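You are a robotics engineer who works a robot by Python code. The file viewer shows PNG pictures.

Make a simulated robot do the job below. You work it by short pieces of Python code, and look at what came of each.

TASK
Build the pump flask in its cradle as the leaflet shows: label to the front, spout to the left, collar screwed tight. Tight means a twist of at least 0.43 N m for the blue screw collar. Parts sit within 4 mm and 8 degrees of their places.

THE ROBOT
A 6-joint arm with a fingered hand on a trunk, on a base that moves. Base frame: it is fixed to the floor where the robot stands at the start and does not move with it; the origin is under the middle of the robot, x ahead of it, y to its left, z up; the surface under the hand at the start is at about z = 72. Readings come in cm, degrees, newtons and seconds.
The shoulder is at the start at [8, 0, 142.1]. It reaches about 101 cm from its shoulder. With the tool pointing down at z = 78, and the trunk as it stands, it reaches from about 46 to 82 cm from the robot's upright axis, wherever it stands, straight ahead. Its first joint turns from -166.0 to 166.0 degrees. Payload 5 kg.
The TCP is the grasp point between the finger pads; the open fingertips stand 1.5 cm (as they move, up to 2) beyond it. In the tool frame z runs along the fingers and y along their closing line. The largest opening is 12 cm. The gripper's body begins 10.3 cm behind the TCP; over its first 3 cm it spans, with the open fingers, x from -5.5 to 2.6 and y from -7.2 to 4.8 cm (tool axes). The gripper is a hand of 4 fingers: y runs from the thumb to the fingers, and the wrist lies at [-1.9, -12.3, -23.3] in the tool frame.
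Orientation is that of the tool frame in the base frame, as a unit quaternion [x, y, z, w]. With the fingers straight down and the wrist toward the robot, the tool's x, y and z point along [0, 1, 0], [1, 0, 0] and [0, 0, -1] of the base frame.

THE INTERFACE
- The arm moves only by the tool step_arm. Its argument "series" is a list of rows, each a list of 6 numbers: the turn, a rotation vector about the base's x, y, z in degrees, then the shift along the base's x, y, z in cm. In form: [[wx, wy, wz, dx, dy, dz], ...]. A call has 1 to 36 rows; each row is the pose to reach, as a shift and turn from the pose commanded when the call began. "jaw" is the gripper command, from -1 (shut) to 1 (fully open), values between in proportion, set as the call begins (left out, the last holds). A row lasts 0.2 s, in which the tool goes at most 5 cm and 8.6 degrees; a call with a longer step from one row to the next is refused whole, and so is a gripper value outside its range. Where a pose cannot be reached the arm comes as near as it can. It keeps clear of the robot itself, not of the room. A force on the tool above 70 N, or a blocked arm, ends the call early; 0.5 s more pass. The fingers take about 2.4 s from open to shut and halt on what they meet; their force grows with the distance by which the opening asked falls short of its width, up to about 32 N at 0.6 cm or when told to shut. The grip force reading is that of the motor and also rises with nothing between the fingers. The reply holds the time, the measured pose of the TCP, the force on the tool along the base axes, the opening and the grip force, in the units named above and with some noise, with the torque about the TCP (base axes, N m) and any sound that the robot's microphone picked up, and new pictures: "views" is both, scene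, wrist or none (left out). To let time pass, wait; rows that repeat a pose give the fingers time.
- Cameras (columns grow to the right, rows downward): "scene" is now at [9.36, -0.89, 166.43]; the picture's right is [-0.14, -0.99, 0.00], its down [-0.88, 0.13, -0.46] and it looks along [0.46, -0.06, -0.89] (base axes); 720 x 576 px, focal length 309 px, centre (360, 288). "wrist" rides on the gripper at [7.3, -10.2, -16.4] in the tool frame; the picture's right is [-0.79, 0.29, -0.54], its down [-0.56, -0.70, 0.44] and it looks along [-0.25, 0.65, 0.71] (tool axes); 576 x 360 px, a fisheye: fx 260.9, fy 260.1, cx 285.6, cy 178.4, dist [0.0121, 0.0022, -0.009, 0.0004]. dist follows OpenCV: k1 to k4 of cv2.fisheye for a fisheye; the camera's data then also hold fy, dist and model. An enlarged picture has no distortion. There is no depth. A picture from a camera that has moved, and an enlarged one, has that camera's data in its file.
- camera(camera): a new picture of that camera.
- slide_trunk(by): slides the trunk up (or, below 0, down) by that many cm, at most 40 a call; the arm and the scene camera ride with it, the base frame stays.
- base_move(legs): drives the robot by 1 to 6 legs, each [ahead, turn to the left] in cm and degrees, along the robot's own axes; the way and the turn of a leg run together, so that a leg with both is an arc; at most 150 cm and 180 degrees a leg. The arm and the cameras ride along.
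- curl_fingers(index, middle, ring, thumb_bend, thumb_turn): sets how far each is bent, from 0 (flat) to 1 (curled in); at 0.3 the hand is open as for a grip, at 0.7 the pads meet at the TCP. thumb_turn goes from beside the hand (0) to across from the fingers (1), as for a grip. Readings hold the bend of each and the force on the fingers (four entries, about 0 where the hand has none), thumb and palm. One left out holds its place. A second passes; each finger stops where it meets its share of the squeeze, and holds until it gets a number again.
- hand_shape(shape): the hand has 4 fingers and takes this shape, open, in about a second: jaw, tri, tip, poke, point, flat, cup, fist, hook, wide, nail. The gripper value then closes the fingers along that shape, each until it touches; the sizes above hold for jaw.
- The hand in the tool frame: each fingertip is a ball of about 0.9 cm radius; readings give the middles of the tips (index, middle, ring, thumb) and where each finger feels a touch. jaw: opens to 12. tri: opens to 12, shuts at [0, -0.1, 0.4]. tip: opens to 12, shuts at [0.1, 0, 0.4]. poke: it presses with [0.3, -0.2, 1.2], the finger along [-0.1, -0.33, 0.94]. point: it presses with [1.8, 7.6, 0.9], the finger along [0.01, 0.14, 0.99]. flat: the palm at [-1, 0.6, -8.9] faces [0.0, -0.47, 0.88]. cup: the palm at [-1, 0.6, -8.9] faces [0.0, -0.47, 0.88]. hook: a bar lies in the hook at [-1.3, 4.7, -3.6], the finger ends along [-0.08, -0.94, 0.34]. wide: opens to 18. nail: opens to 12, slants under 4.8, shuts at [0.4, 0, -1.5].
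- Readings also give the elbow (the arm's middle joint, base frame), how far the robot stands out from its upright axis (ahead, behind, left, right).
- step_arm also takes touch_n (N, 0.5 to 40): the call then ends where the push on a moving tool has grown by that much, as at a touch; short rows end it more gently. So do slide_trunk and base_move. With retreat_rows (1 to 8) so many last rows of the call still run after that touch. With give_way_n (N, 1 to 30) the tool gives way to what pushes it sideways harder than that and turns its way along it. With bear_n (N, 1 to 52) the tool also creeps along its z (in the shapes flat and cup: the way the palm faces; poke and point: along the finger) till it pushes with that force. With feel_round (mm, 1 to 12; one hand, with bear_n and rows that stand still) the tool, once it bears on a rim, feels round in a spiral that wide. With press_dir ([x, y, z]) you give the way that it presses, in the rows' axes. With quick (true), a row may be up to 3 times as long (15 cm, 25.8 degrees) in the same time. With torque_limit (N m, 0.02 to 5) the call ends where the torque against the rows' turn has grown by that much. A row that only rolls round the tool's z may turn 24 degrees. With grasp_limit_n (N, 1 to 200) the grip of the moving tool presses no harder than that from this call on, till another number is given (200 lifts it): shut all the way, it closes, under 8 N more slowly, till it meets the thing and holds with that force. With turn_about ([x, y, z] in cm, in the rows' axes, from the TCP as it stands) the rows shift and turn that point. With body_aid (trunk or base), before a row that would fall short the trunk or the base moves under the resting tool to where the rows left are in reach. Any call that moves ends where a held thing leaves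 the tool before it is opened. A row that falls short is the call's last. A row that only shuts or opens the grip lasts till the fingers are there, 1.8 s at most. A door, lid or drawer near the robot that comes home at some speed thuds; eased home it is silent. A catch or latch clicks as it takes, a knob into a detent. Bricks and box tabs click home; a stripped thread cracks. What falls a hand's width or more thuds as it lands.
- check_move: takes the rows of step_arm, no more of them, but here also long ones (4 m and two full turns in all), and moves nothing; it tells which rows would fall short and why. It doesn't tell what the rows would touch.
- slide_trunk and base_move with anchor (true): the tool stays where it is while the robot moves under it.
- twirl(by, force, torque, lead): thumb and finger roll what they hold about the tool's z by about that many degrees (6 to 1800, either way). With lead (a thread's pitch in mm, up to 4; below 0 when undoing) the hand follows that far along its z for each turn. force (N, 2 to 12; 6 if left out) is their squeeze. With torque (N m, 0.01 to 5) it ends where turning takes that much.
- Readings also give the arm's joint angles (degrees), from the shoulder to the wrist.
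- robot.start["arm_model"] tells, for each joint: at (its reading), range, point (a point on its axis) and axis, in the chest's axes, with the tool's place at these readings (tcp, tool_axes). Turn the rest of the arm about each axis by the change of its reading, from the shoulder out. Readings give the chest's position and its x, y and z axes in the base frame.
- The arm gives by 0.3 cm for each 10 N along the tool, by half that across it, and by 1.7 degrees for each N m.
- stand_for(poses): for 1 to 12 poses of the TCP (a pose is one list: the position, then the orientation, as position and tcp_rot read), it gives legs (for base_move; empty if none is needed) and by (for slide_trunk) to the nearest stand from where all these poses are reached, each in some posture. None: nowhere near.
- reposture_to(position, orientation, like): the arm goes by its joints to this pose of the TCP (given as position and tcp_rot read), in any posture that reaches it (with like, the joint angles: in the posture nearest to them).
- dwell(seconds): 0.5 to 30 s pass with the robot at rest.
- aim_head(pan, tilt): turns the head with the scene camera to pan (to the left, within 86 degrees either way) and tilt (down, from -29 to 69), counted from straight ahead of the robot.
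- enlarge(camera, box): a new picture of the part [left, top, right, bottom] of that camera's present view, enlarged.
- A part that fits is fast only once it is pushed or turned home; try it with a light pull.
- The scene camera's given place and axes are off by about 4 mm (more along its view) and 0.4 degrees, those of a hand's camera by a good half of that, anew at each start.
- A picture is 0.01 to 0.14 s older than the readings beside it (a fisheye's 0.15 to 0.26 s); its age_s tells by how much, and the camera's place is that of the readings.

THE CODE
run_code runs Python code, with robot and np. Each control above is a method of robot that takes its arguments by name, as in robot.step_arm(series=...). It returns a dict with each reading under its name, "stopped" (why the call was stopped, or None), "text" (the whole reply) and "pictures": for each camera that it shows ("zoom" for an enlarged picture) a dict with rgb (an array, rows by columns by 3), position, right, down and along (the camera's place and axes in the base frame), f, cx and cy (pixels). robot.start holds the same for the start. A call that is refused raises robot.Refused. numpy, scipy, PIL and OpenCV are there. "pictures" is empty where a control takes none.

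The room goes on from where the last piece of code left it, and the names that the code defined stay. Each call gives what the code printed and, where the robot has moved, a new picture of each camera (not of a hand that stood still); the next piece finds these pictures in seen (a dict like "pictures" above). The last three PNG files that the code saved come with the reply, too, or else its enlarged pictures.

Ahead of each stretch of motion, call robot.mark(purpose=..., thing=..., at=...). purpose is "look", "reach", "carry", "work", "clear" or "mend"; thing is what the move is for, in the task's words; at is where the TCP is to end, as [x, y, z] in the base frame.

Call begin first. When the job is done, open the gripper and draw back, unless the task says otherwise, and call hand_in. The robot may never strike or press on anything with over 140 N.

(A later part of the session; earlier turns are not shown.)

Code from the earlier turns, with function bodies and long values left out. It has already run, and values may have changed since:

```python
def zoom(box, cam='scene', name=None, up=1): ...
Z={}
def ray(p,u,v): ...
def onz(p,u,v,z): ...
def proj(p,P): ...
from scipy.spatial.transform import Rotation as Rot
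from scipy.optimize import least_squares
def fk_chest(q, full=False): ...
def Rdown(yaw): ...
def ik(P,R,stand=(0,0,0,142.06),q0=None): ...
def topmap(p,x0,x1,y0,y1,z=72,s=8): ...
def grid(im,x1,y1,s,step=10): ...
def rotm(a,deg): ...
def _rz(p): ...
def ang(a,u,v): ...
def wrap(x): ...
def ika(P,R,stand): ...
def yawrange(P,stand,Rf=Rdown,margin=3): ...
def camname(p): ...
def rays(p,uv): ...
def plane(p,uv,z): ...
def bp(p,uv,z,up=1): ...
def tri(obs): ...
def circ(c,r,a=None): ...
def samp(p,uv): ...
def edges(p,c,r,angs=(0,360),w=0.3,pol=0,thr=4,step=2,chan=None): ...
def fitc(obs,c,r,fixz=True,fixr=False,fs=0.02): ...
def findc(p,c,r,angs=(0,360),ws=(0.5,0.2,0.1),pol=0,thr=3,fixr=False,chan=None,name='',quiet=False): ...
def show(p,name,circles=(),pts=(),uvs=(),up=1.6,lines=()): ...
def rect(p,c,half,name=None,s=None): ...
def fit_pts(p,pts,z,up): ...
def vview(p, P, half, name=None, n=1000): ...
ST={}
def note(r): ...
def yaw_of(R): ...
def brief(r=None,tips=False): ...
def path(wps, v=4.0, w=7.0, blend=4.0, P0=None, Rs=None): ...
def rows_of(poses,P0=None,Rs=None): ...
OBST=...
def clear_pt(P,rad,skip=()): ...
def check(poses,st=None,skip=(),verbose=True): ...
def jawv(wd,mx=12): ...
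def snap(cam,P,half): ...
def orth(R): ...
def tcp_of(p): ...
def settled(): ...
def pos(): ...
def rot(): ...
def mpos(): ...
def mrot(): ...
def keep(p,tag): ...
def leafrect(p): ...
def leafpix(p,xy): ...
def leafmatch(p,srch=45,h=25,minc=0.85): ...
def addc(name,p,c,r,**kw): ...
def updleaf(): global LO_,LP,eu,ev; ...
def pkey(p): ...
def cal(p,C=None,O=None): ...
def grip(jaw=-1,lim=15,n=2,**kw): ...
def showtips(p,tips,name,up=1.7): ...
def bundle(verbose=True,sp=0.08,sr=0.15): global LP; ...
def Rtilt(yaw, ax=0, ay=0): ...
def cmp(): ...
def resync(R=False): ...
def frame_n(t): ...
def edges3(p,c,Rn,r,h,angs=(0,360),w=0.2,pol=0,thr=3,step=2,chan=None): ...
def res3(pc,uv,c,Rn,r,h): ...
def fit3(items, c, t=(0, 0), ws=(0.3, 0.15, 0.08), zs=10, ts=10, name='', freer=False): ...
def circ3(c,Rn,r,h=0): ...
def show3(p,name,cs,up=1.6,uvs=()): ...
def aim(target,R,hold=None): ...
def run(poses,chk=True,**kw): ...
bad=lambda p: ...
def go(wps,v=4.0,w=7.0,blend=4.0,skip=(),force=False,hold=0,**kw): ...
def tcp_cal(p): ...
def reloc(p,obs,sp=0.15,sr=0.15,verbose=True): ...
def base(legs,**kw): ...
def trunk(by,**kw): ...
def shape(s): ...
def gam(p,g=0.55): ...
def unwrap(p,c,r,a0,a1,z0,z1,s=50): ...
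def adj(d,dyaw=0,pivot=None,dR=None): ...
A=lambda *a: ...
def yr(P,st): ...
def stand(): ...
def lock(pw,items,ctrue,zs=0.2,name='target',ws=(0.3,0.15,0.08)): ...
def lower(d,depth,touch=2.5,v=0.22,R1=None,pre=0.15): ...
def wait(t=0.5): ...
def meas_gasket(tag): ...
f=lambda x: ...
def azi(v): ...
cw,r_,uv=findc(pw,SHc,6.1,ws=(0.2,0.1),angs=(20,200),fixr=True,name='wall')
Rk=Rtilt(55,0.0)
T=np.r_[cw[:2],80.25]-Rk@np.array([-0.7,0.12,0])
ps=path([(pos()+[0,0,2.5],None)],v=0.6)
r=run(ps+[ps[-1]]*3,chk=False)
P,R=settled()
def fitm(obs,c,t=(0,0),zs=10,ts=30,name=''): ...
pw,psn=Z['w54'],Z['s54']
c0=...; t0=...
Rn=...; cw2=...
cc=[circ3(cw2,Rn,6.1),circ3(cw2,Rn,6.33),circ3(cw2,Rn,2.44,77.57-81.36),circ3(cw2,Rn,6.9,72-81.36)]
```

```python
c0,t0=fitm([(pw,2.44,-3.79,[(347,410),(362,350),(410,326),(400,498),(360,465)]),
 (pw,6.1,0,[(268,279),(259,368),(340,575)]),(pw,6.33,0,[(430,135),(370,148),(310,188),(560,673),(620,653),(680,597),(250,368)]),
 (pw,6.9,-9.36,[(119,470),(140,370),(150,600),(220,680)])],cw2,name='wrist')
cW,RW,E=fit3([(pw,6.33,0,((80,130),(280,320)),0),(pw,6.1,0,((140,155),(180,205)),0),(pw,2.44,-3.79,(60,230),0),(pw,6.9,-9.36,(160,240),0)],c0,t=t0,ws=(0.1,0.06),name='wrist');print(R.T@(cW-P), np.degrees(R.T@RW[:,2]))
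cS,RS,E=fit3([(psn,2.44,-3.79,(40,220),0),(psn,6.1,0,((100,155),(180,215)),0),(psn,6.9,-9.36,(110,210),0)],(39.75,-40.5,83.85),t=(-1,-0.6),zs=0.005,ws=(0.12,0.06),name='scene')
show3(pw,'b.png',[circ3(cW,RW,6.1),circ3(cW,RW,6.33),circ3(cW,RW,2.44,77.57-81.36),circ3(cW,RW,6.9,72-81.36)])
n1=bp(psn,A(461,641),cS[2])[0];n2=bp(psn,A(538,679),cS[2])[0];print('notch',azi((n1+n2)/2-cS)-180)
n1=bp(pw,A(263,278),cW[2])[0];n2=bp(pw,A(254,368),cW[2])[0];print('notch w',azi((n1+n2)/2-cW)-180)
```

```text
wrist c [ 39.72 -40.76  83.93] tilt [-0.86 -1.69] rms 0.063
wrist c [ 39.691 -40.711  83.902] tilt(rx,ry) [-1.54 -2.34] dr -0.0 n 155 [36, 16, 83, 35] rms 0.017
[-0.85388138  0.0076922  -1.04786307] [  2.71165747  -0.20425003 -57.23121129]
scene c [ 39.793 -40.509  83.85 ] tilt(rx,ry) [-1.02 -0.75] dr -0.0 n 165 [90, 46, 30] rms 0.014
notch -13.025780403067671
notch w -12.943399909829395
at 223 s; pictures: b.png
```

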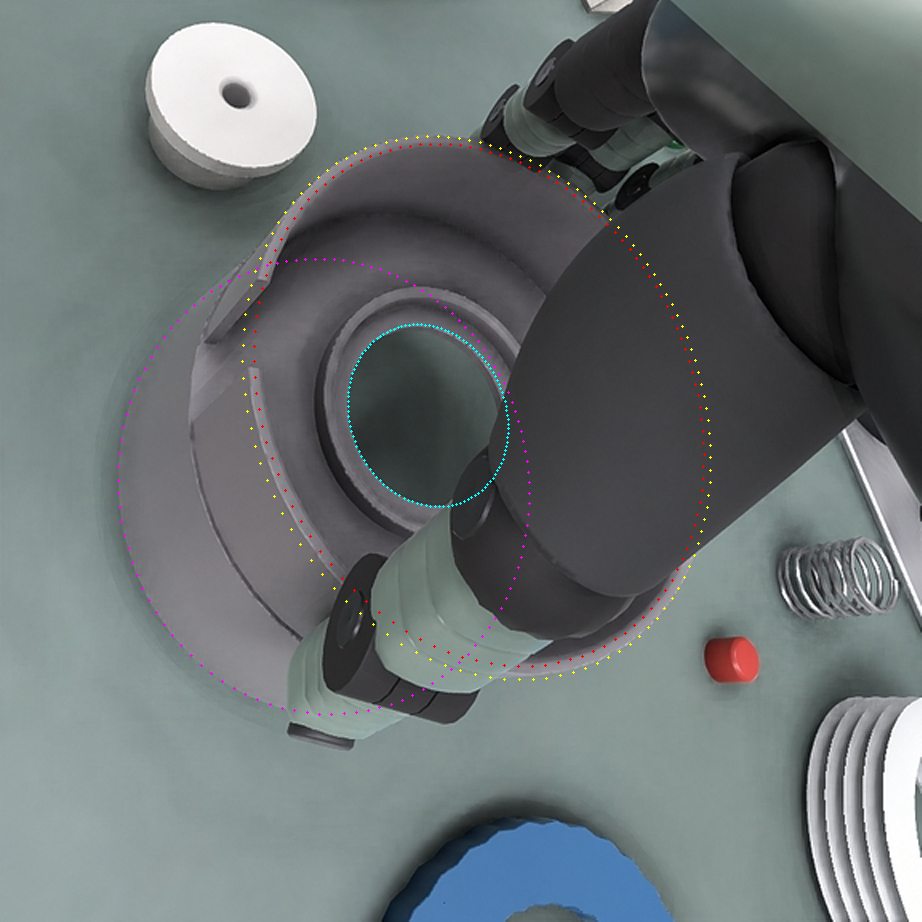

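```python
def level(n):
    n=np.array(n,float)/np.linalg.norm(n);a=np.cross(n,[0,0,1]);s=np.linalg.norm(a)
    return np.eye(3) if s<1e-9 else Rot.from_rotvec(a/s*np.arcsin(s)).as_matrix()
resync();P,R=settled()
n=(RS[:,2]*0.7+RW[:,2]*0.3)
HOLD=np.array([-0.75,0.05,-1.05]);NRM=R.T@n
Rp=rotm([0,0,1],-73.3)@level(n)@rot()
AXc=np.array([42.22,-9.61])
T=aim(np.r_[AXc,94.1+9.36],Rp)
r=go([(pos()+[0,0,4],None),((45,-26,103.5),rotm([0,0,1],34)@Rp),((44,-18,107.3),rotm([0,0,1],16)@Rp),(T+[0,0,4.7],Rp),(T,Rp)],skip=('shoulder',),hold=3,blend=2.5,v=3.5)
brief(r,True);OBST.pop('shoulder')
ps=keep(snap('scene',(42.2,-9.6,97),11),'s55');pw=keep(snap('wrist',(42.2,-9.6,98),10.5),'w55');P,R=settled()
cW=P+R@HOLD;RW=frame_n(np.zeros(2));print(cW)
cc=[circ3(cW,RW,6.1),circ3(cW,RW,2.44,-3.79),circ3(cW,RW,6.9,-9.36),circ(np.r_[AXc,92.45],6.6),circ(np.r_[AXc,97],2.35)]
show3(ps,'a.png',cc);show3(pw,'b.png',cc)
```

```text
n 17 joint margin (np.float64(7.9), 13, [-24.0, 14.0, 0.0, 121.0, -30.0, -107.0, 39.0]) arm clear (np.float64(11.8), 16, 'palm', 'stack') open-finger clear (np.float64(3.9), 16, 'stack')
t227.5 p[42.42, -8.3, 102.29] yaw-18.0 zax[0.7 1.6] F[-0.4, 0.0, -2.0] T[0.02, 0.01, -0.03] w11.48 gf20.1 ff[14.7, 7.2, 4.7, 0.0, 24.3, 0.1] stop=None
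   > mean force: [-0.05, -0.07, -2.07]
   > touch: [[0.59, 6.13, -1.02], [-1.41, 6.39, 0.51], [-3.32, 5.99, 0.13], [-0.06, -6.14, -1.16]]
   > joints allow a turn about the tool's z of: [20.0, -130.0]
t227.5 p[42.42, -8.3, 102.29] yaw-18.0 zax[0.7 1.6] F[-0.4, 0.0, -2.0] T[0.02, 0.01, -0.03] w11.48 gf20.1 ff[14.7, 7.2, 4.7, 0.0, 24.3, 0.1] stop=None
   tips [[0.69, 7.09, 0.33], [-1.45, 7.15, 0.44], [-3.48, 6.66, 0.09], [-0.07, -7.18, 0.09]] bend [0.29, 0.29, 0.32, 0.35, 0.97]
   > mean force: [-0.05, -0.07, -2.07]
   > touch: [[0.59, 6.13, -1.02], [-1.41, 6.39, 0.51], [-3.32, 5.99, 0.13], [-0.06, -6.14, -1.16]]
   > joints allow a turn about the tool's z of: [20.0, -130.0]
[ 42.09266558  -9.20058389 103.26320405]
at 228 s; pictures: scene, wrist, a.png, b.png
```

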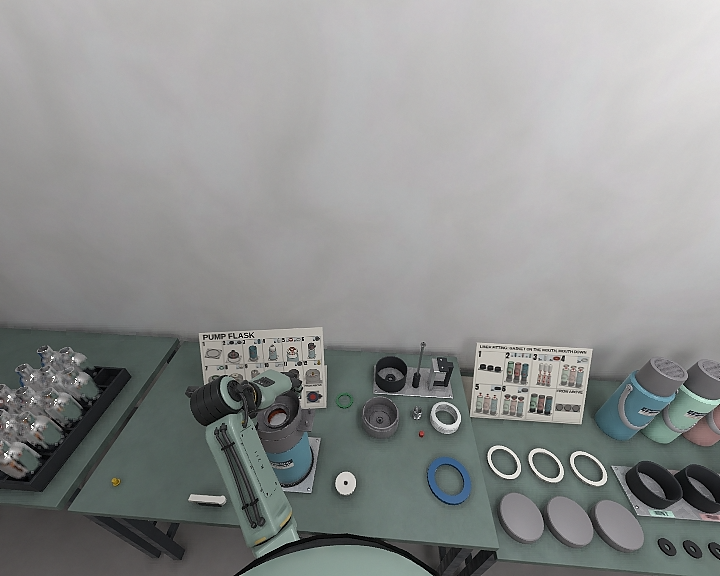

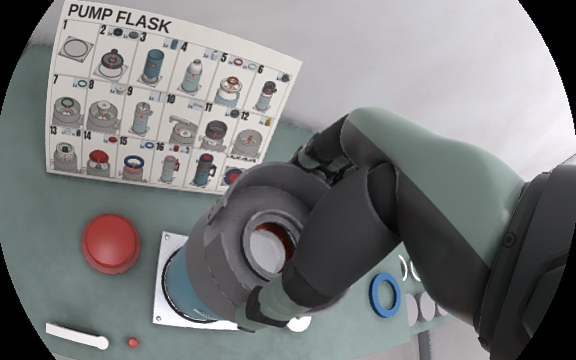

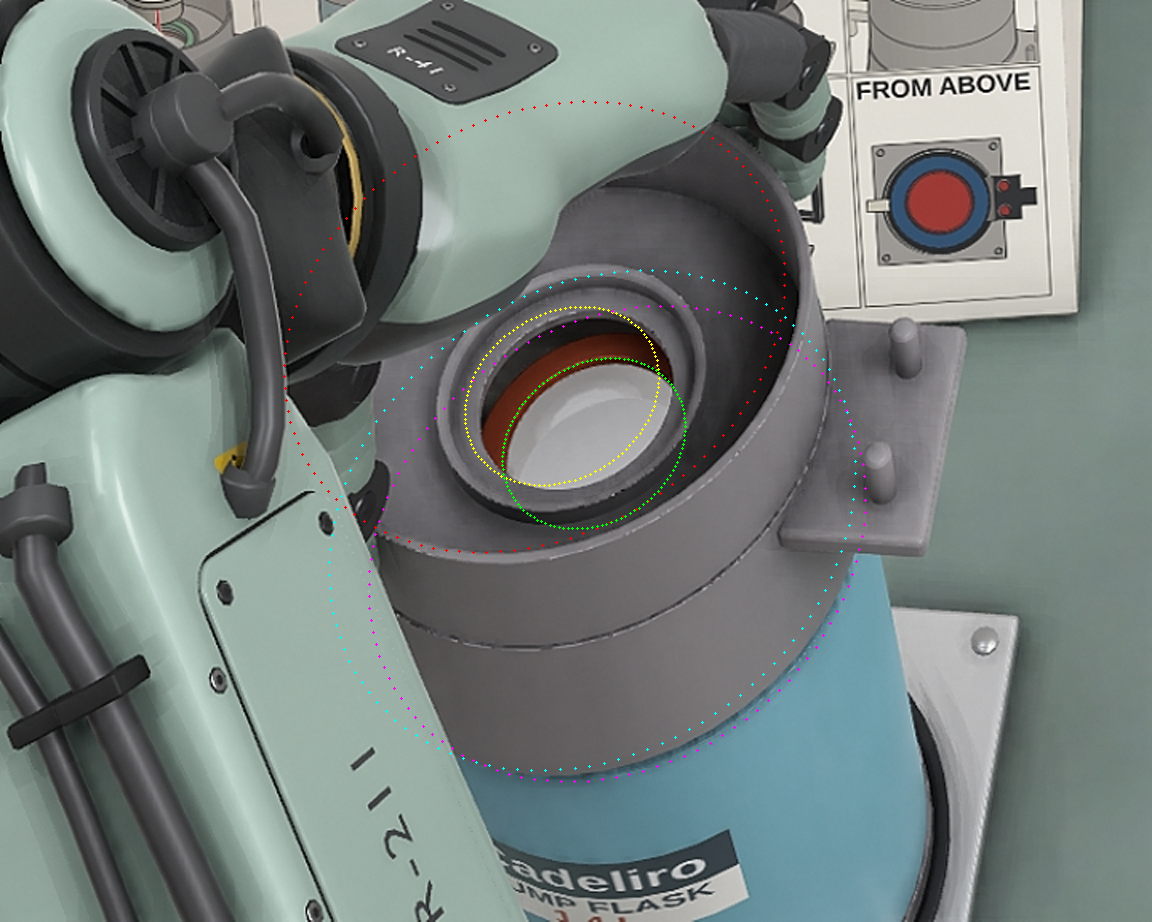

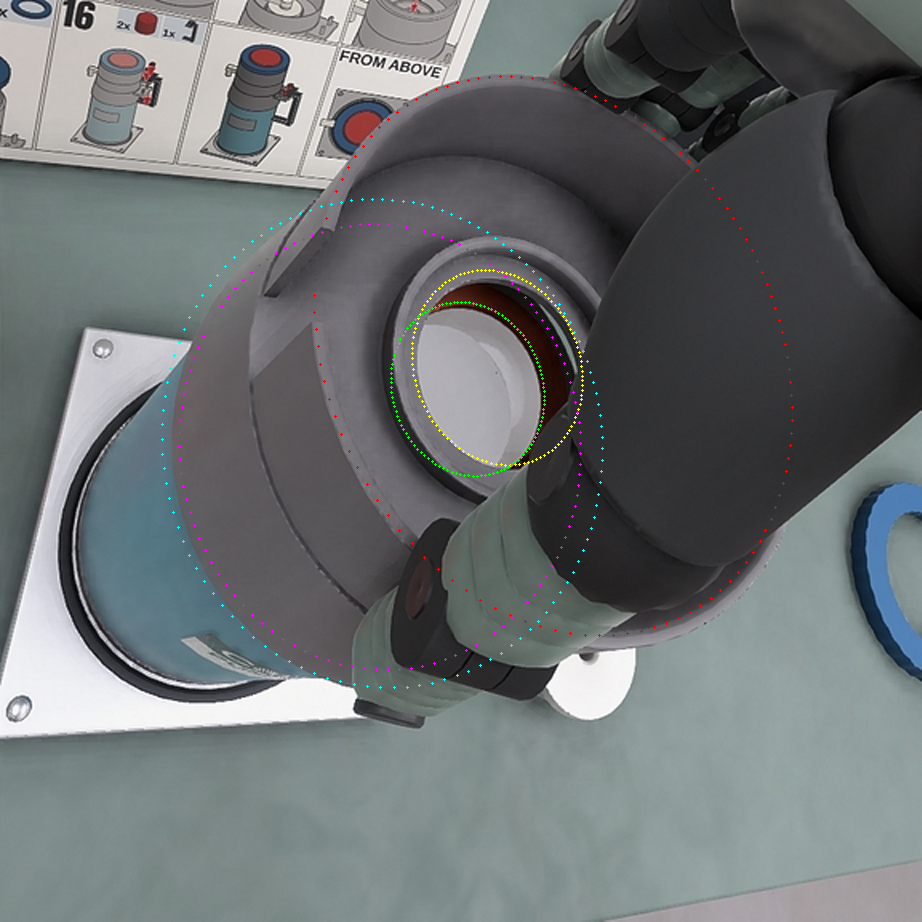

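```python
def fit_sh(ps,pw,z,c0,t0=(0,0),ws=(0.2,0.12,0.06)):
    cS,RS,E=fit3([(ps,2.44,-3.79,(100,330),0),(ps,6.1,0,(200,330),0),(ps,6.9,-9.36,(190,265),0)],np.r_[c0[:2],z],t=t0,zs=0.005,ws=ws,name='scene')
    return cS,RS
c0,t0=fitm([(ps,2.44,-3.79,[(484,400),(510,350),(660,415),(620,465),(555,489),(500,470)]),(ps,6.33,0,[(400,550),(500,563),(620,537),(740,450),(805,300),(795,210)]),(ps,6.9,-9.36,[(480,765),(560,776),(680,745),(780,675),(840,575)])],(42.1,-9.6,103.3),zs=0.01)
cS,RS=fit_sh(ps,pw,103.3,c0,t0,ws=(0.1,0.06))
print('bottom',cS+RS[:,2]*-9.36,'hole',cS+RS[:,2]*-3.79)
q1=bp(ps,A(903,327),cS[2]-2.28)[0];q2=bp(ps,A(877,452),cS[2]-2.28)[0];print('pins',azi((q1+q2)/2-cS),azi(q1-q2)-90,np.linalg.norm(((q1+q2)/2-cS)[:2]))
c0,t0=fitm([(pw,2.44,-3.79,[(412,350),(430,305),(480,282),(440,440),(480,467)]),(pw,6.1,0,[(333,232),(313,323),(410,545)]),(pw,6.33,0,[(500,75),(440,90),(370,140),(640,648),(720,610),(770,550)]),(pw,6.9,-9.36,[(173,450),(190,350),(200,560),(280,660)])],cW,name='wrist')
cW2,RW2,E=fit3([(pw,6.33,0,((5,55),(205,245)),0),(pw,6.1,0,((65,80),(105,130)),0),(pw,2.44,-3.79,(-10,155),0),(pw,6.9,-9.36,(90,165),0)],c0,t=t0,ws=(0.1,0.06),name='wrist')
print('bottom',cW2+RW2[:,2]*-9.36,'hole',cW2+RW2[:,2]*-3.79)
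cg,_,E=fit3([(pw,2.35,0,(-100,20),0)],np.r_[AXc,96.65],zs=0.005,ts=0.05,name='gasket lower lip w')
cg,_,E=fit3([(ps,2.35,0,(-10,110),0)],np.r_[AXc,96.65],zs=0.005,ts=0.05,name='gasket lower lip s')
show3(ps,'a.png',[circ3(cS,RS,6.1),circ3(cS,RS,2.44,-3.79),circ3(cS,RS,6.9,-9.36),circ(cg,2.35)])
show3(pw,'b.png',[circ3(cW2,RW2,6.1),circ3(cW2,RW2,2.44,-3.79),circ3(cW2,RW2,6.9,-9.36)])
```

```text
c [ 42.04  -9.55 103.3 ] tilt [0.17 0.35] rms 0.06
scene c [ 42.059  -9.609 103.299] tilt(rx,ry) [0.25 0.5 ] dr -0.0 n 215 [115, 64, 38] rms 0.016
bottom [41.97810253 -9.56846939 93.93986123] hole [42.02643254 -9.59284812 99.50959819]
pins -86.5317443260766 -85.96484708799248 8.305809320482023
wrist c [ 42.06  -9.34 102.95] tilt [-1.4   0.84] rms 0.071
wrist c [ 42.202  -9.543 102.76 ] tilt(rx,ry) [-0.21  1.31] dr 0.0 n 157 [30, 16, 83, 38] rms 0.015
bottom [41.98834392 -9.57735816 93.40235853] hole [42.1152906  -9.5571786  98.97087515]
gasket lower lip w c [42.18 -9.71 96.65] tilt(rx,ry) [ 0. -0.] dr -0.0 n 60 [60] rms 0.005
gasket lower lip s c [42.265 -9.649 96.65 ] tilt(rx,ry) [ 0. -0.] dr -0.0 n 60 [60] rms 0.005
at 228 s; pictures: a.png, b.png
```

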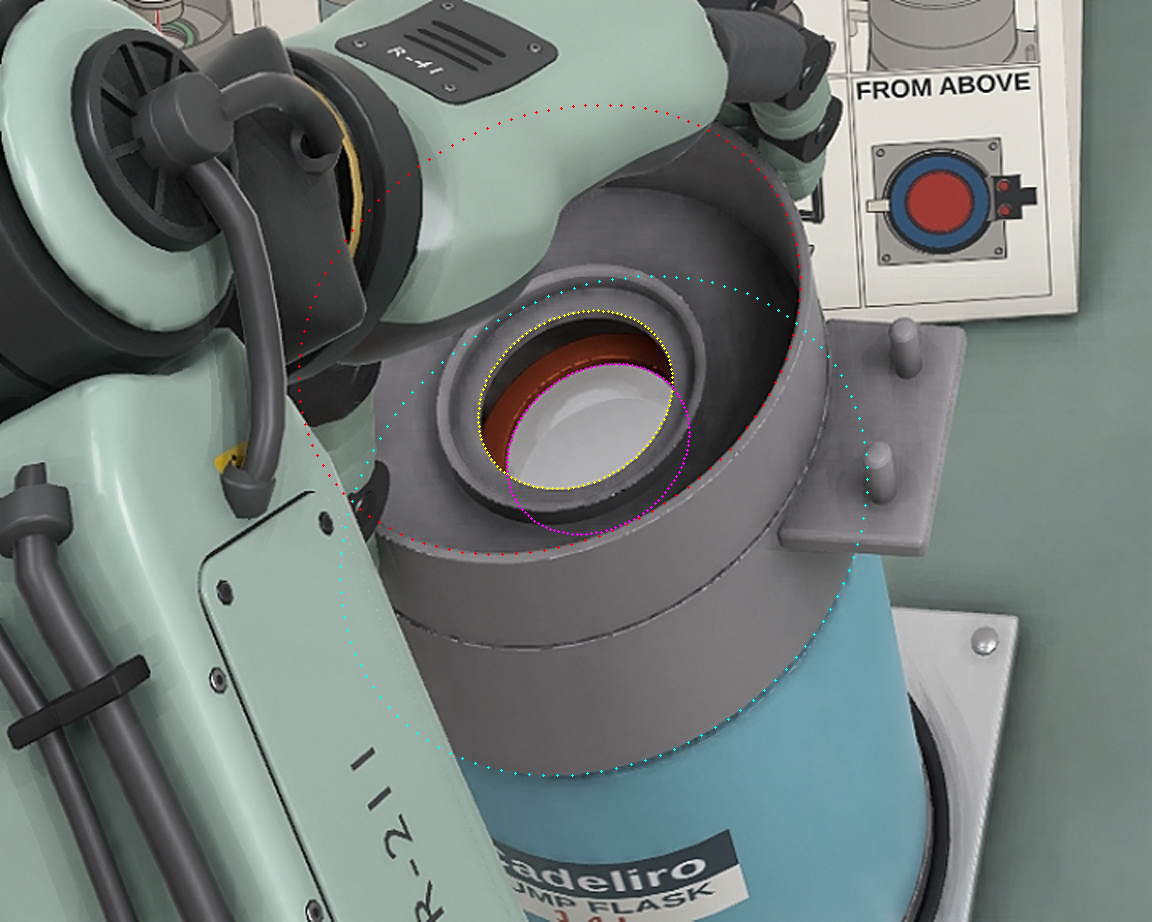

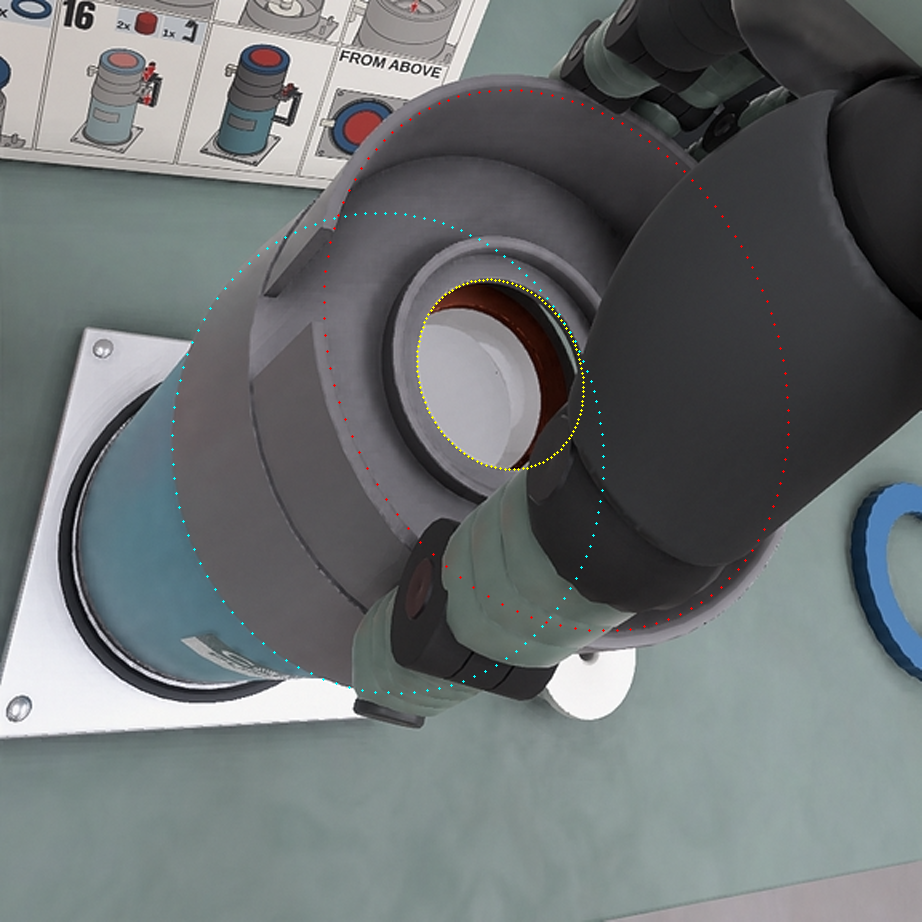

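```python
resync()
r=lower((0.24,-0.05,0),2.7,touch=4,v=0.22,pre=0.4)
r=wait(0.5)
ps=keep(snap('scene',(42.2,-9.6,97),11),'s56');P,R=settled();z=(P+R@HOLD)[2]
cS,RS=fit_sh(ps,pw,z,(42.25,-9.63),ws=(0.15,0.1,0.06));print('bottom',cS+RS[:,2]*-9.36)
show3(ps,'a.png',[circ3(cS,RS,6.1),circ3(cS,RS,2.44,-3.79),circ3(cS,RS,6.9,-9.36)])
```

```text
t230.6 p[42.73, -8.52, 100.55] yaw-18.6 zax[0.7 1.2] F[-1.8, 0.4, -2.7] T[0.04, 0.06, -0.04] w11.42 gf19.8 ff[12.0, 7.0, 5.1, 0.1, 23.7, 0.1] stop=stopped in row 13: the force on the tool changed by as much as was asked; the commanded pose now lies on the row's line, as far along as the tool got
   tips [[0.69, 7.09, 0.33], [-1.41, 6.99, 0.51], [-3.48, 6.66, 0.09], [-0.02, -7.16, 0.11]] bend [0.29, 0.29, 0.33, 0.35, 0.97]
   > touch: [[0.59, 6.13, -0.96], [-1.5, 6.41, 0.45], [-3.4, 5.94, 0.12], [-0.1, -6.26, -1.06]]
   > joints allow a turn about the tool's z of: [30.0, -130.0]
   > heard: snap
   > stopped in row 13: the force on the tool changed by as much as was asked; the commanded pose now lies on the row's line, as far along as the tool got
   went [ 0.28 -0.23 -1.57]
t231.1 p[42.8, -8.6, 100.62] yaw-18.6 zax[0.7 1.2] F[-1.4, 1.1, -3.3] T[0.05, 0.04, -0.06] w11.41 gf19.8 ff[11.6, 6.8, 4.8, 0.0, 23.6, 0.0] stop=None
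   > mean force: [-1.55, 0.16, -2.45]
   > touch: [[0.57, 6.07, -0.91], [-1.52, 6.41, 0.4], [-3.46, 5.81, 0.08], [-0.13, -6.32, -1.11]]
scene c [ 42.197  -9.788 101.696] tilt(rx,ry) [-0.32  0.79] dr -0.0 n 211 [115, 62, 38] rms 0.015
bottom [42.06725105 -9.84011127 92.33711409]
at 231 s; pictures: scene, wrist, a.png
```

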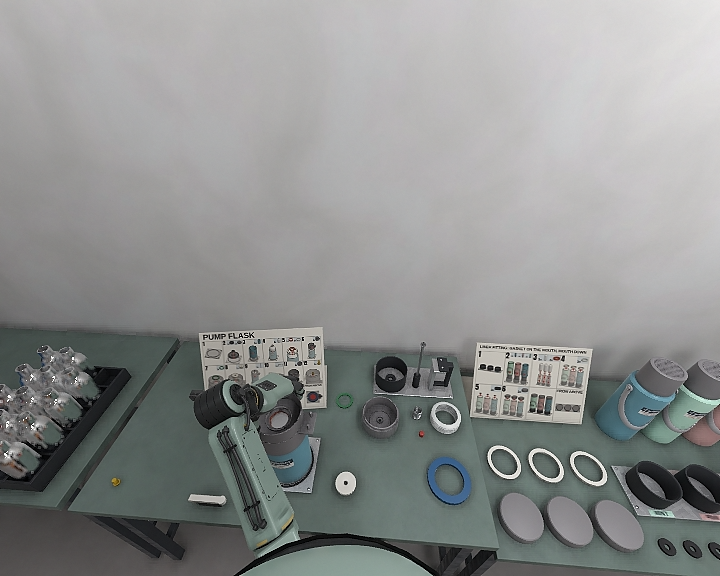

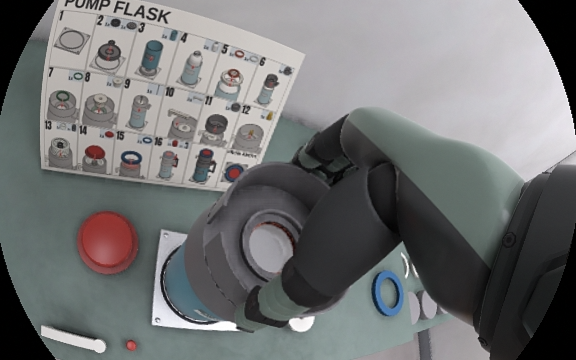

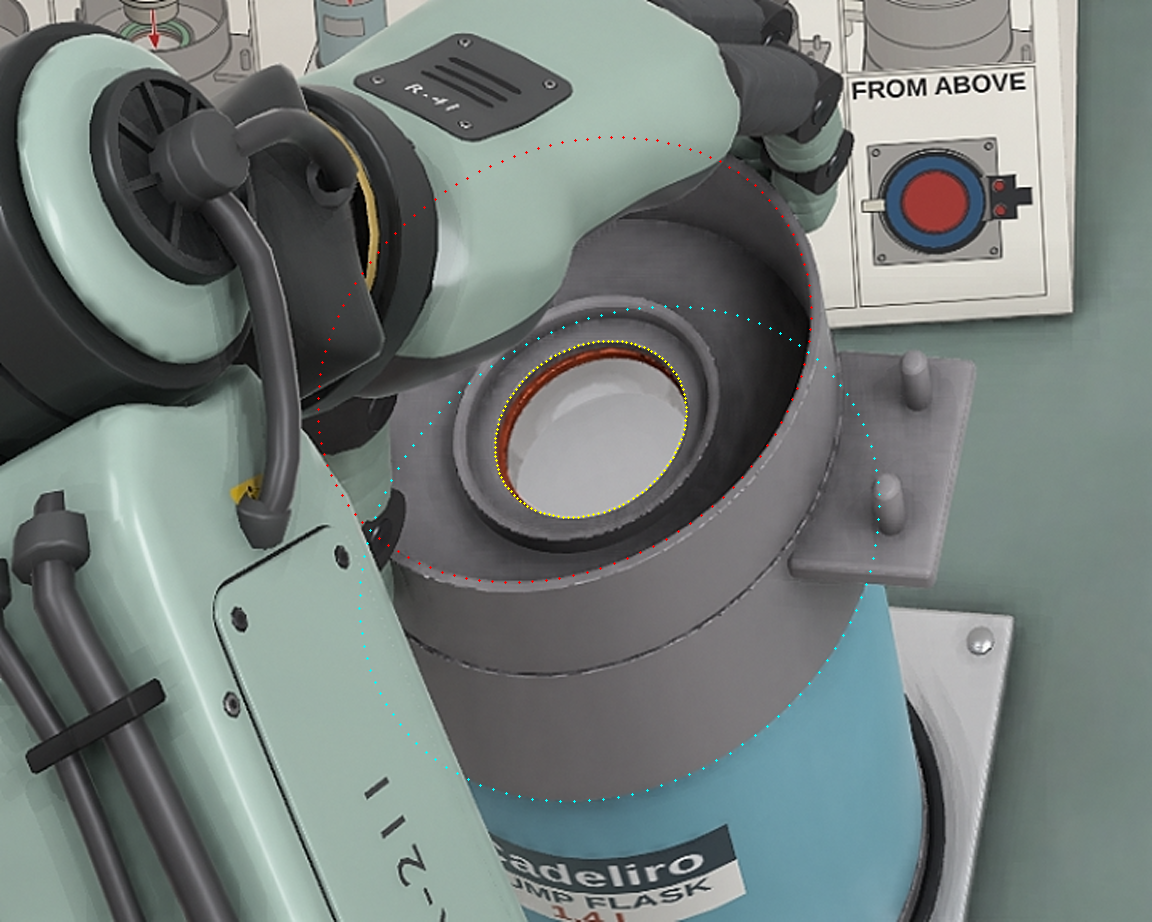

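```python
robot.mark(purpose='work',thing='grey shoulder',at=[42.7,-8.6,100.3])
resync();P0=pos()
r=run(path([(P0-[0,0,0.9],None)],v=0.15),touch_n=9,chk=False);brief(r);print(pos()-P0)
P1=pos()
r=run(path([(P0+[0,0,0.4],None)],v=0.1),touch_n=9,chk=False);brief(r,True);print(settled()[0]-P0)
r=wait(0.5)
```

```text
t232.8 p[42.82, -8.58, 100.69] yaw-18.7 zax[1.1 1.5] F[-1.5, 1.3, -1.2] T[0.04, -0.05, -0.05] w11.43 gf20.1 ff[12.8, 6.7, 4.3, 0.0, 24.4, 0.0] stop=stopped in row 6: the force on the tool changed by as much as was asked; the commanded pose now lies on the row's line, as far along as the tool got
   > touch: [[0.64, 6.09, -0.87], [-1.45, 6.32, 0.55], [-3.36, 5.89, 0.11], [-0.18, -6.31, -1.07]]
   > joints allow a turn about the tool's z of: [30.0, -130.0]
   > stopped in row 6: the force on the tool changed by as much as was asked; the commanded pose now lies on the row's line, as far along as the tool got
[-0.02996888  0.05333303 -0.02886692]
t234.4 p[42.83, -8.58, 100.69] yaw-18.4 zax[1.  1.3] F[-0.1, -0.2, -7.2] T[0.09, -0.11, -0.02] w11.43 gf20.0 ff[13.5, 7.3, 4.2, 0.1, 24.1, 0.0] stop=None
   tips [[0.77, 7.21, 0.3], [-1.41, 6.99, 0.51], [-3.5, 6.5, 0.16], [-0.15, -7.24, 0.01]] bend [0.28, 0.3, 0.32, 0.34, 0.97]
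   > touch: [[0.53, 6.07, -0.71], [-1.44, 6.32, 0.46], [-3.34, 5.89, 0.12], [-0.23, -6.33, -1.02]]
   > joints allow a turn about the tool's z of: [30.0, -130.0]
[ 0.08871102  0.0670619  -0.00506956]
t234.9 p[42.83, -8.57, 100.69] yaw-18.4 zax[1.  1.3] F[0.3, 0.4, -8.0] T[0.09, -0.07, 0.01] w11.43 gf20.1 ff[13.5, 7.2, 4.2, 0.0, 24.1, 0.1] stop=None
   > mean force: [-0.43, 0.07, -7.07]
   > touch: [[0.62, 6.12, -0.79], [-1.45, 6.29, 0.46], [-3.41, 5.87, 0.09], [-0.11, -6.27, -0.98]]
at 235 s; pictures: scene, wrist
```

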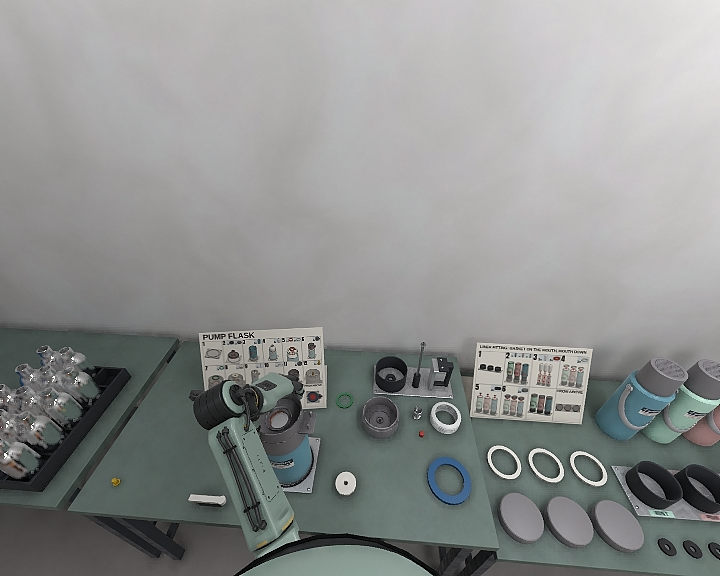

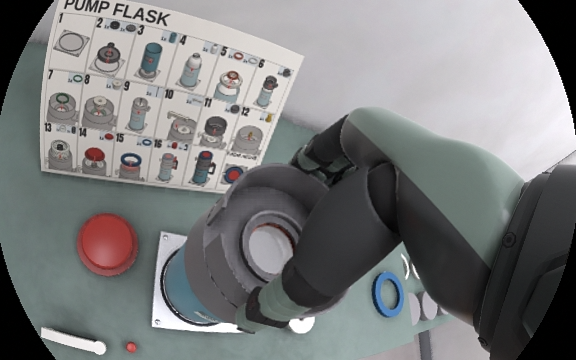

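```python
g=Z['grW4'];print(g['position'])
c,r_,uv=findc(g,(65.73,-22.66,72.45),2.41,ws=(0.25,0.1),angs=(-60,130),name='green in')
show3(g,'a.png',[circ(c,r_),circ(c,2.95),circ((c[0],c[1],72),2.41),circ((c[0],c[1],72),2.95)])
p=Z['w52'];cc,_,_=findc(p,(39.8,-40.5,77.57),2.44,ws=(0.2,0.1),name='hole')
vview(p,cc,4.5,'b.png')
for h in (0.4,0.5,0.6,0.7):
    findc(p,cc+[0,0,h],3.07,ws=(0.12,0.06),name='raised in h%.1f'%h);findc(p,cc+[0,0,h],3.33,ws=(0.12,0.06),name='   raised out')
st=stand()
for cz in (126,130,134,138,142,148):
    print(cz,'pick',yawrange((63.3,-23.9,70.9),st[:3]+(cz,)),'place',[yawrange((40,-9.6,z),st[:3]+(cz,),Rf=lambda y:Rtilt(y,-15)) for z in (98,103)])
```

```text
[ 67.77 -19.73  93.32]
green in c [ 65.697 -22.738  72.45 ] r 2.413 n 95 / 95 rms 0.007
hole c [ 39.743 -40.566  77.57 ] r 2.431 n 173 / 180 rms 0.011
vview px/cm 111.11 angle from vertical 27.8 dist 26.9
raised in h0.4 c [ 39.811 -40.543  77.97 ] r 3.119 n 180 / 180 rms 0.012
   raised out c [ 39.731 -40.577  77.97 ] r 3.239 n 147 / 166 rms 0.015
raised in h0.5 c [ 39.774 -40.555  78.07 ] r 3.112 n 180 / 180 rms 0.014
   raised out c [ 39.846 -40.524  78.07 ] r 3.385 n 180 / 180 rms 0.007
raised in h0.6 c [ 39.726 -40.571  78.17 ] r 3.099 n 180 / 180 rms 0.014
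   raised out c [ 39.8  -40.54  78.17] r 3.374 n 180 / 180 rms 0.007
raised in h0.7 c [ 39.675 -40.588  78.27 ] r 3.085 n 180 / 180 rms 0.014
   raised out c [ 39.751 -40.557  78.27 ] r 3.36 n 180 / 180 rms 0.007
126 pick [(-90, 90)] place ['-', '-']
130 pick [(-80, 80)] place ['-', '-']
134 pick [(-70, 70)] place ['-', '-']
138 pick [(-60, 60)] place ['-', '-']
142 pick [(-40, 50)] place [[(10, 60)], '-']
148 pick - place [[(-30, 100)], [(0, 70)]]
at 235 s; pictures: a.png, b.png
```

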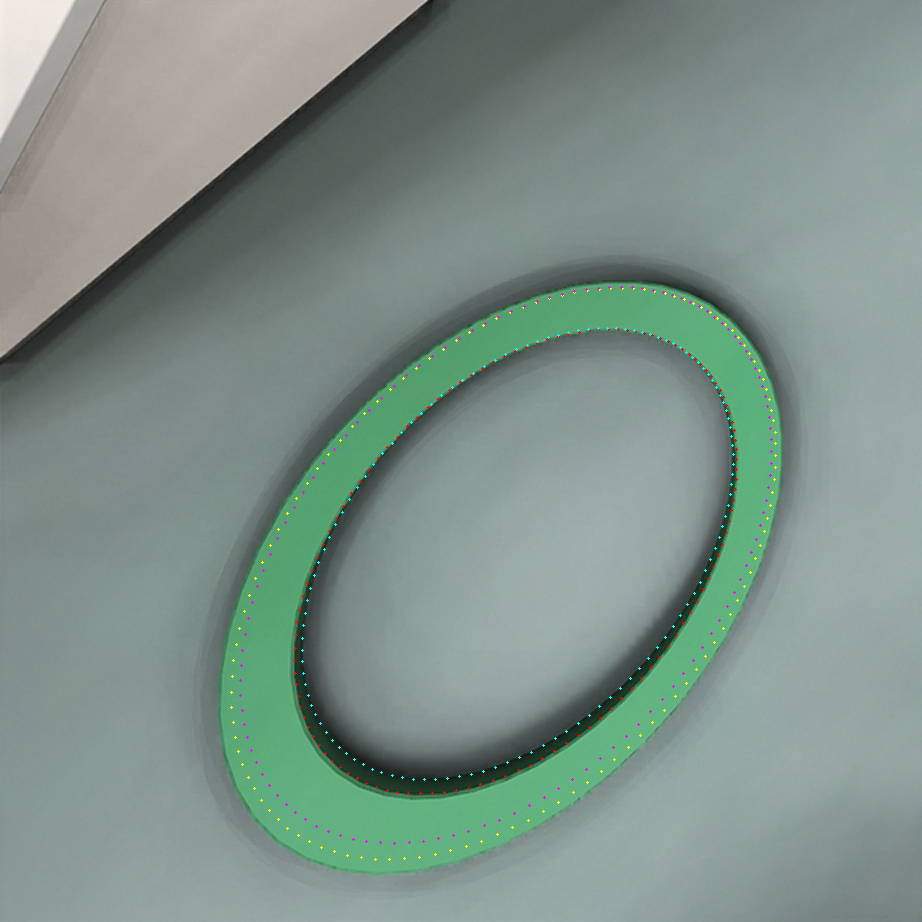

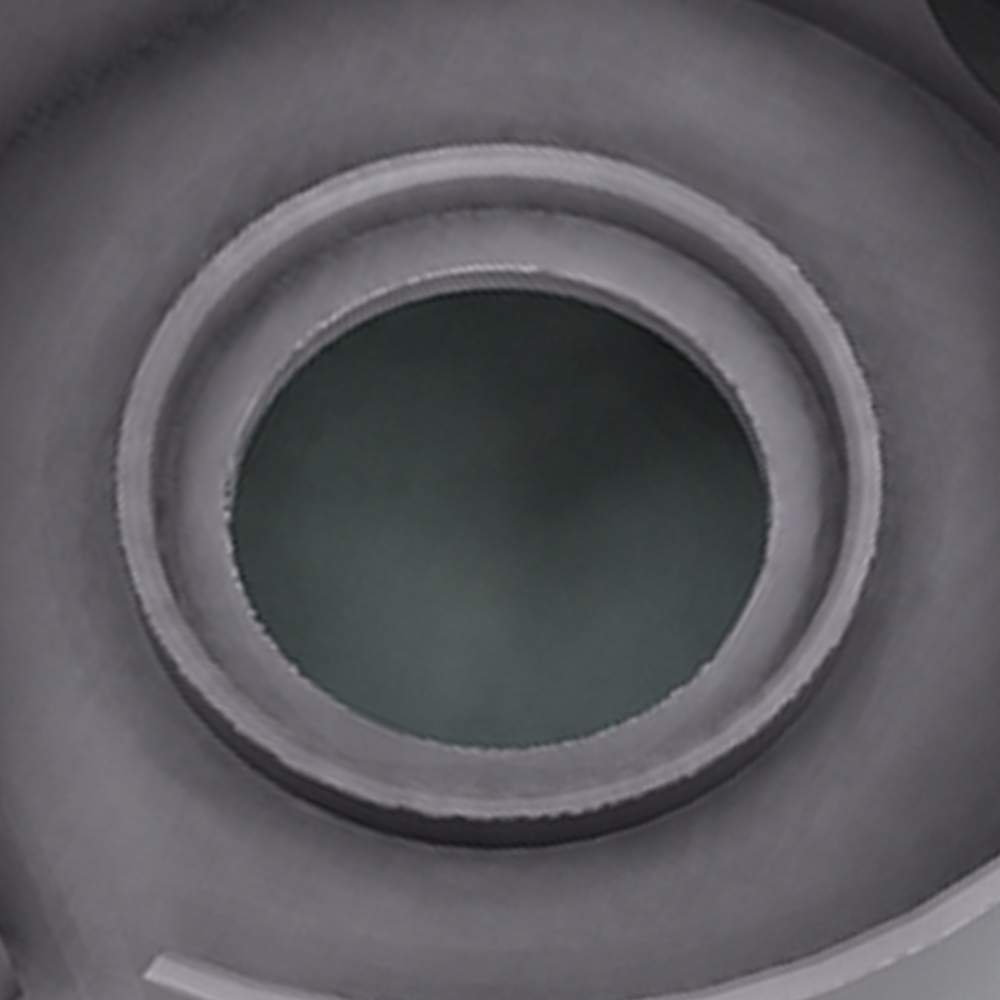

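```python
robot.mark(purpose='clear',thing='grey shoulder',at=[42.7,-8.6,105])
Pn=pos()-[0,0,0.42]
r=run([(Pn,rot())]*2,chk=False);brief(r)
r=run([(Pn,rot())]*2,jaw=jawv(15,18),chk=False);brief(r)
OBST['stack']=('cyl',42.22,-9.62,6.9,101.6);OBST['bracket']=('cyl',42.75,-17.8,3.3,99.5)
GR=np.array([65.70,-22.72,72.5]);Rk=Rdown(22)
NP=np.array([0.4,0,-1.5])
Tk=np.r_[GR[:2],70.9]-Rk@np.array([0.4,2.72,0])
robot.mark(purpose='reach',thing='green ring',at=list(Tk.round(1)))
r=go([(pos()+[0,0,4.5],None),((55,-21,103),8),(np.r_[Tk[:2],86],Rk)],grasp_limit_n=200,blend=2.5,skip=('stack','bracket'))
ps=keep(snap('scene',(42.2,-9.9,99),10),'s57')
shape('nail')
show(ps,'a.png')
```

```text
t235.5 p[42.81, -8.62, 100.66] yaw-18.4 zax[1.1 1.4] F[-2.3, 0.6, -0.1] T[0.07, -0.04, -0.02] w11.43 gf19.5 ff[14.3, 7.0, 4.0, 0.0, 25.7, 0.1] stop=None
   > touch: [[0.67, 6.06, -0.81], [-1.41, 6.35, 0.55], [-3.38, 5.93, 0.05], [-0.17, -6.28, -1.1]]
   > joints allow a turn about the tool's z of: [30.0, -130.0]
t237.3 p[42.84, -8.61, 100.55] yaw-18.6 zax[1.  1.3] F[0.5, 0.2, 0.2] T[-0.03, -0.01, -0.03] w15.0 gf0.0 ff[0.1, 0.1, 0.0, 0.1, 0.1, 0.1] stop=None
   > mean force: [-0.78, 0.54, 0.26]
   > joints allow a turn about the tool's z of: [30.0, -130.0]
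n 13 joint margin (np.float64(10.6), 1, [-26.0, 13.0, 0.0, 116.0, -32.0, -104.0, 46.0]) arm clear (np.float64(11.0), 12, 'palm', 'leaflet') open-finger clear (np.float64(3.9), 11, 'leaflet')
t240.3 p[63.44, -24.18, 86.12] yaw22.3 zax[-0.4 -0.3] F[0.0, 0.7, -0.1] T[-0.02, -0.02, -0.01] w14.99 gf0.0 ff[0.0, 0.0, 0.1, 0.0, 0.1, 0.1] stop=None
   > joints allow a turn about the tool's z of: [90.0, -50.0]
t241.2 p[63.47, -24.2, 86.15] yaw22.3 zax[-0.3 -0.4] F[-0.3, -0.2, 0.0] T[0.0, 0.03, -0.02] w11.06 gf0.0 ff[0.1, 0.1, 0.0, 0.0, 0.0, 0.1] stop=None
   tips [[0.09, 6.82, 0.3], [-1.18, -0.38, -5.36], [-3.26, -0.93, -5.92], [0.03, -6.9, 0.17]] bend [0.31, 0.92, 0.92, 0.22, 0.97]
at 241 s; pictures: scene, wrist, a.png
```

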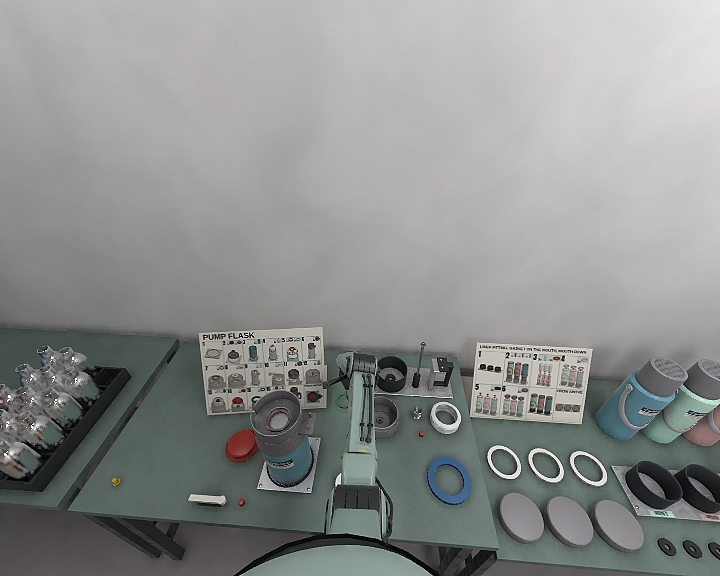

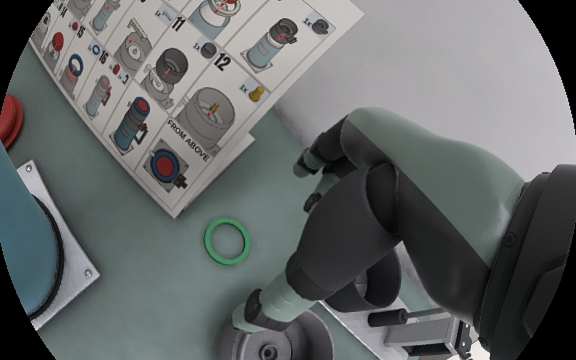

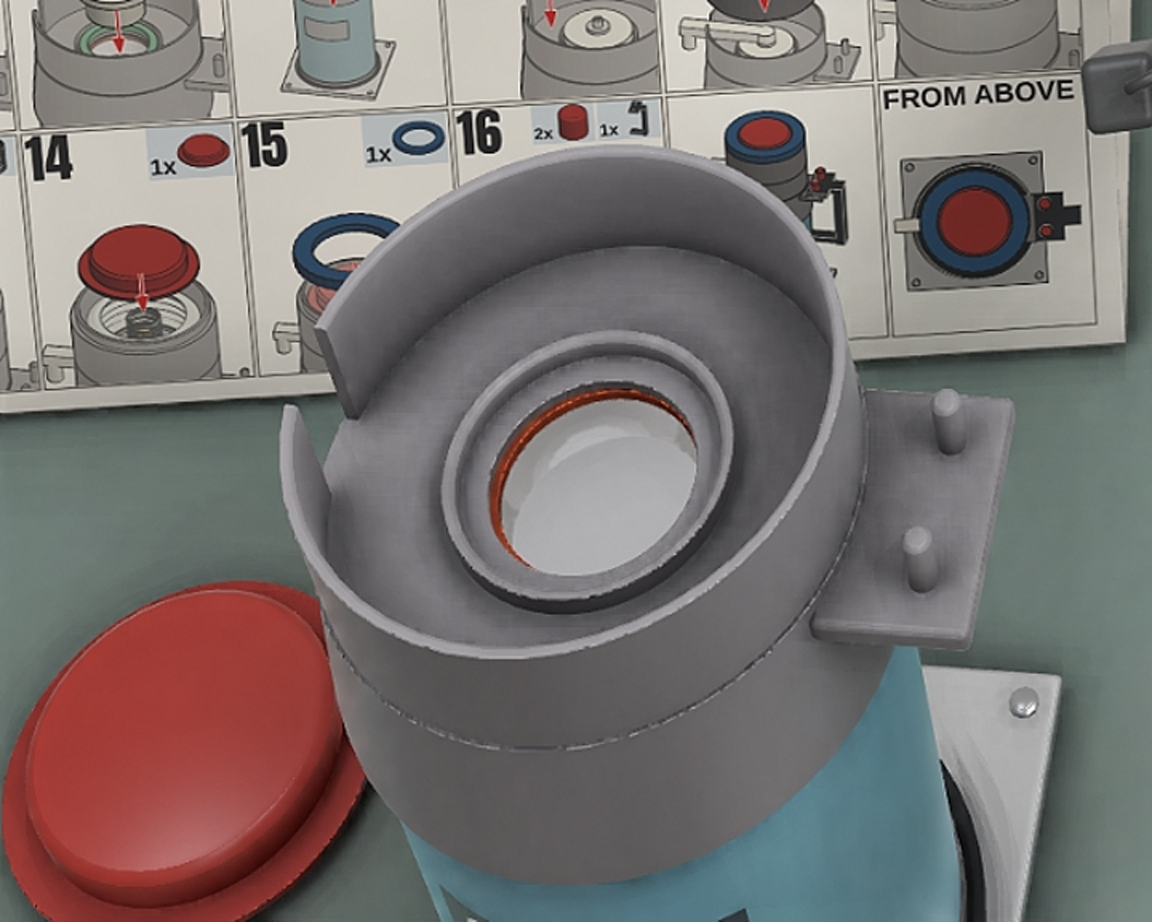

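```python
ps=Z['s57']
cS,RS,E=fit3([(ps,2.44,-3.79,(100,330),0),(ps,6.1,0,((-180,80),(110,180)),0),(ps,6.9,-9.36,(170,255),0)],(42.3,-9.7,101.5),zs=10,ws=(0.15,0.1,0.06),name='free z')
for z in (101.4,101.5,101.6):
    cS,RS,E=fit3([(ps,2.44,-3.79,(100,330),0),(ps,6.1,0,((-180,80),(110,180)),0),(ps,6.9,-9.36,(170,255),0)],(42.3,-9.7,z),zs=0.003,ws=(0.15,0.1,0.06),name='z %.1f'%z)
q1=bp(ps,A(946,400),101.5-2.28)[0];q2=bp(ps,A(917,538),101.5-2.28)[0];print('pins',q1,q2,azi((q1+q2)/2-cS),azi(q1-q2)-90)
r=trunk(-8)
ps2=keep(snap('scene',(42.2,-9.9,99),10),'s58')
r=go([(np.r_[Tk[:2],73.6],Rk)],v=0.7,jaw=jawv(1.9),hold=3);brief(r,True)
pw=keep(snap('wrist',GR+[-1,-0.5,0.7],6),'w58');P,R=settled()
c,r_,uv=findc(pw,GR,2.41,ws=(0.3,0.1),angs=(60,200),fixr=True,name='green in');print(R.T@(c-P))
show3(pw,'b.png',[circ(c,2.41),[P+R@np.array(t) for t in ST['fingertips']]])
```

```text
free z c [ 42.003  -9.741 101.695] tilt(rx,ry) [-0.26  0.47] dr 0.0 n 320 [115, 165, 43] rms 0.016
z 101.4 c [ 42.14   -9.654 101.401] tilt(rx,ry) [-0.33  0.5 ] dr 0.001 n 295 [115, 165, 43] rms 0.015
z 101.5 c [ 42.096  -9.683 101.5  ] tilt(rx,ry) [-0.31  0.44] dr 0.001 n 313 [115, 165, 43] rms 0.015
z 101.6 c [ 42.176  -9.629 101.6  ] tilt(rx,ry) [ 1.17 -2.25] dr 0.0 n 173 [39, 150, 0] rms 0.017
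pins [ 44.24889901 -17.89261103  99.22      ] [ 40.84652708 -18.10995988  99.22      ] -87.45814689876441 -86.34482247499072
t244.7 p[63.49, -24.06, 78.14] yaw22.3 zax[-0.3 -0.4] F[0.1, -0.8, -0.4] T[0.02, -0.02, 0.04] w11.06 gf0.1 ff[0.0, 0.0, 0.0, 0.1, 0.0, 0.1] stop=None
chest [-8.66, -37.87, 140.02]
n 9 joint margin (np.float64(39.4), 0, [10.0, 24.0, 0.0, 67.0, 12.0, -56.0, -21.0]) arm clear (np.float64(2.7), 7, 'cam', 'bracket') open-finger clear (np.float64(2.1), 0, 'upper')
t247.6 p[63.55, -23.73, 73.45] yaw22.0 zax[-0.2  0.1] F[0.3, -0.5, -0.1] T[0.0, 0.0, -0.01] w1.91 gf0.0 ff[0.1, 0.1, 0.1, 0.1, 0.0, 0.0] stop=None
   > mean force: [-0.1, -0.03, 0.21]
   > joints allow a turn about the tool's z of: [80.0, -40.0]
t247.6 p[63.55, -23.73, 73.45] yaw22.0 zax[-0.2  0.1] F[0.3, -0.5, -0.1] T[0.0, 0.0, -0.01] w1.91 gf0.0 ff[0.1, 0.1, 0.1, 0.1, 0.0, 0.0] stop=None
   tips [[0.32, 1.93, -1.46], [-1.2, -0.4, -5.61], [-3.37, -0.83, -6.51], [0.33, -1.97, -1.62]] bend [0.72, 0.93, 0.95, 0.48, 1.0]
   > mean force: [-0.1, -0.03, 0.21]
   > joints allow a turn about the tool's z of: [80.0, -40.0]
green in c [ 65.863 -22.694  72.5  ] r 2.41 n 70 / 70 rms 0.007
[0.24695164 2.7188277  1.17283379]
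at 248 s; pictures: scene, wrist, b.png
```

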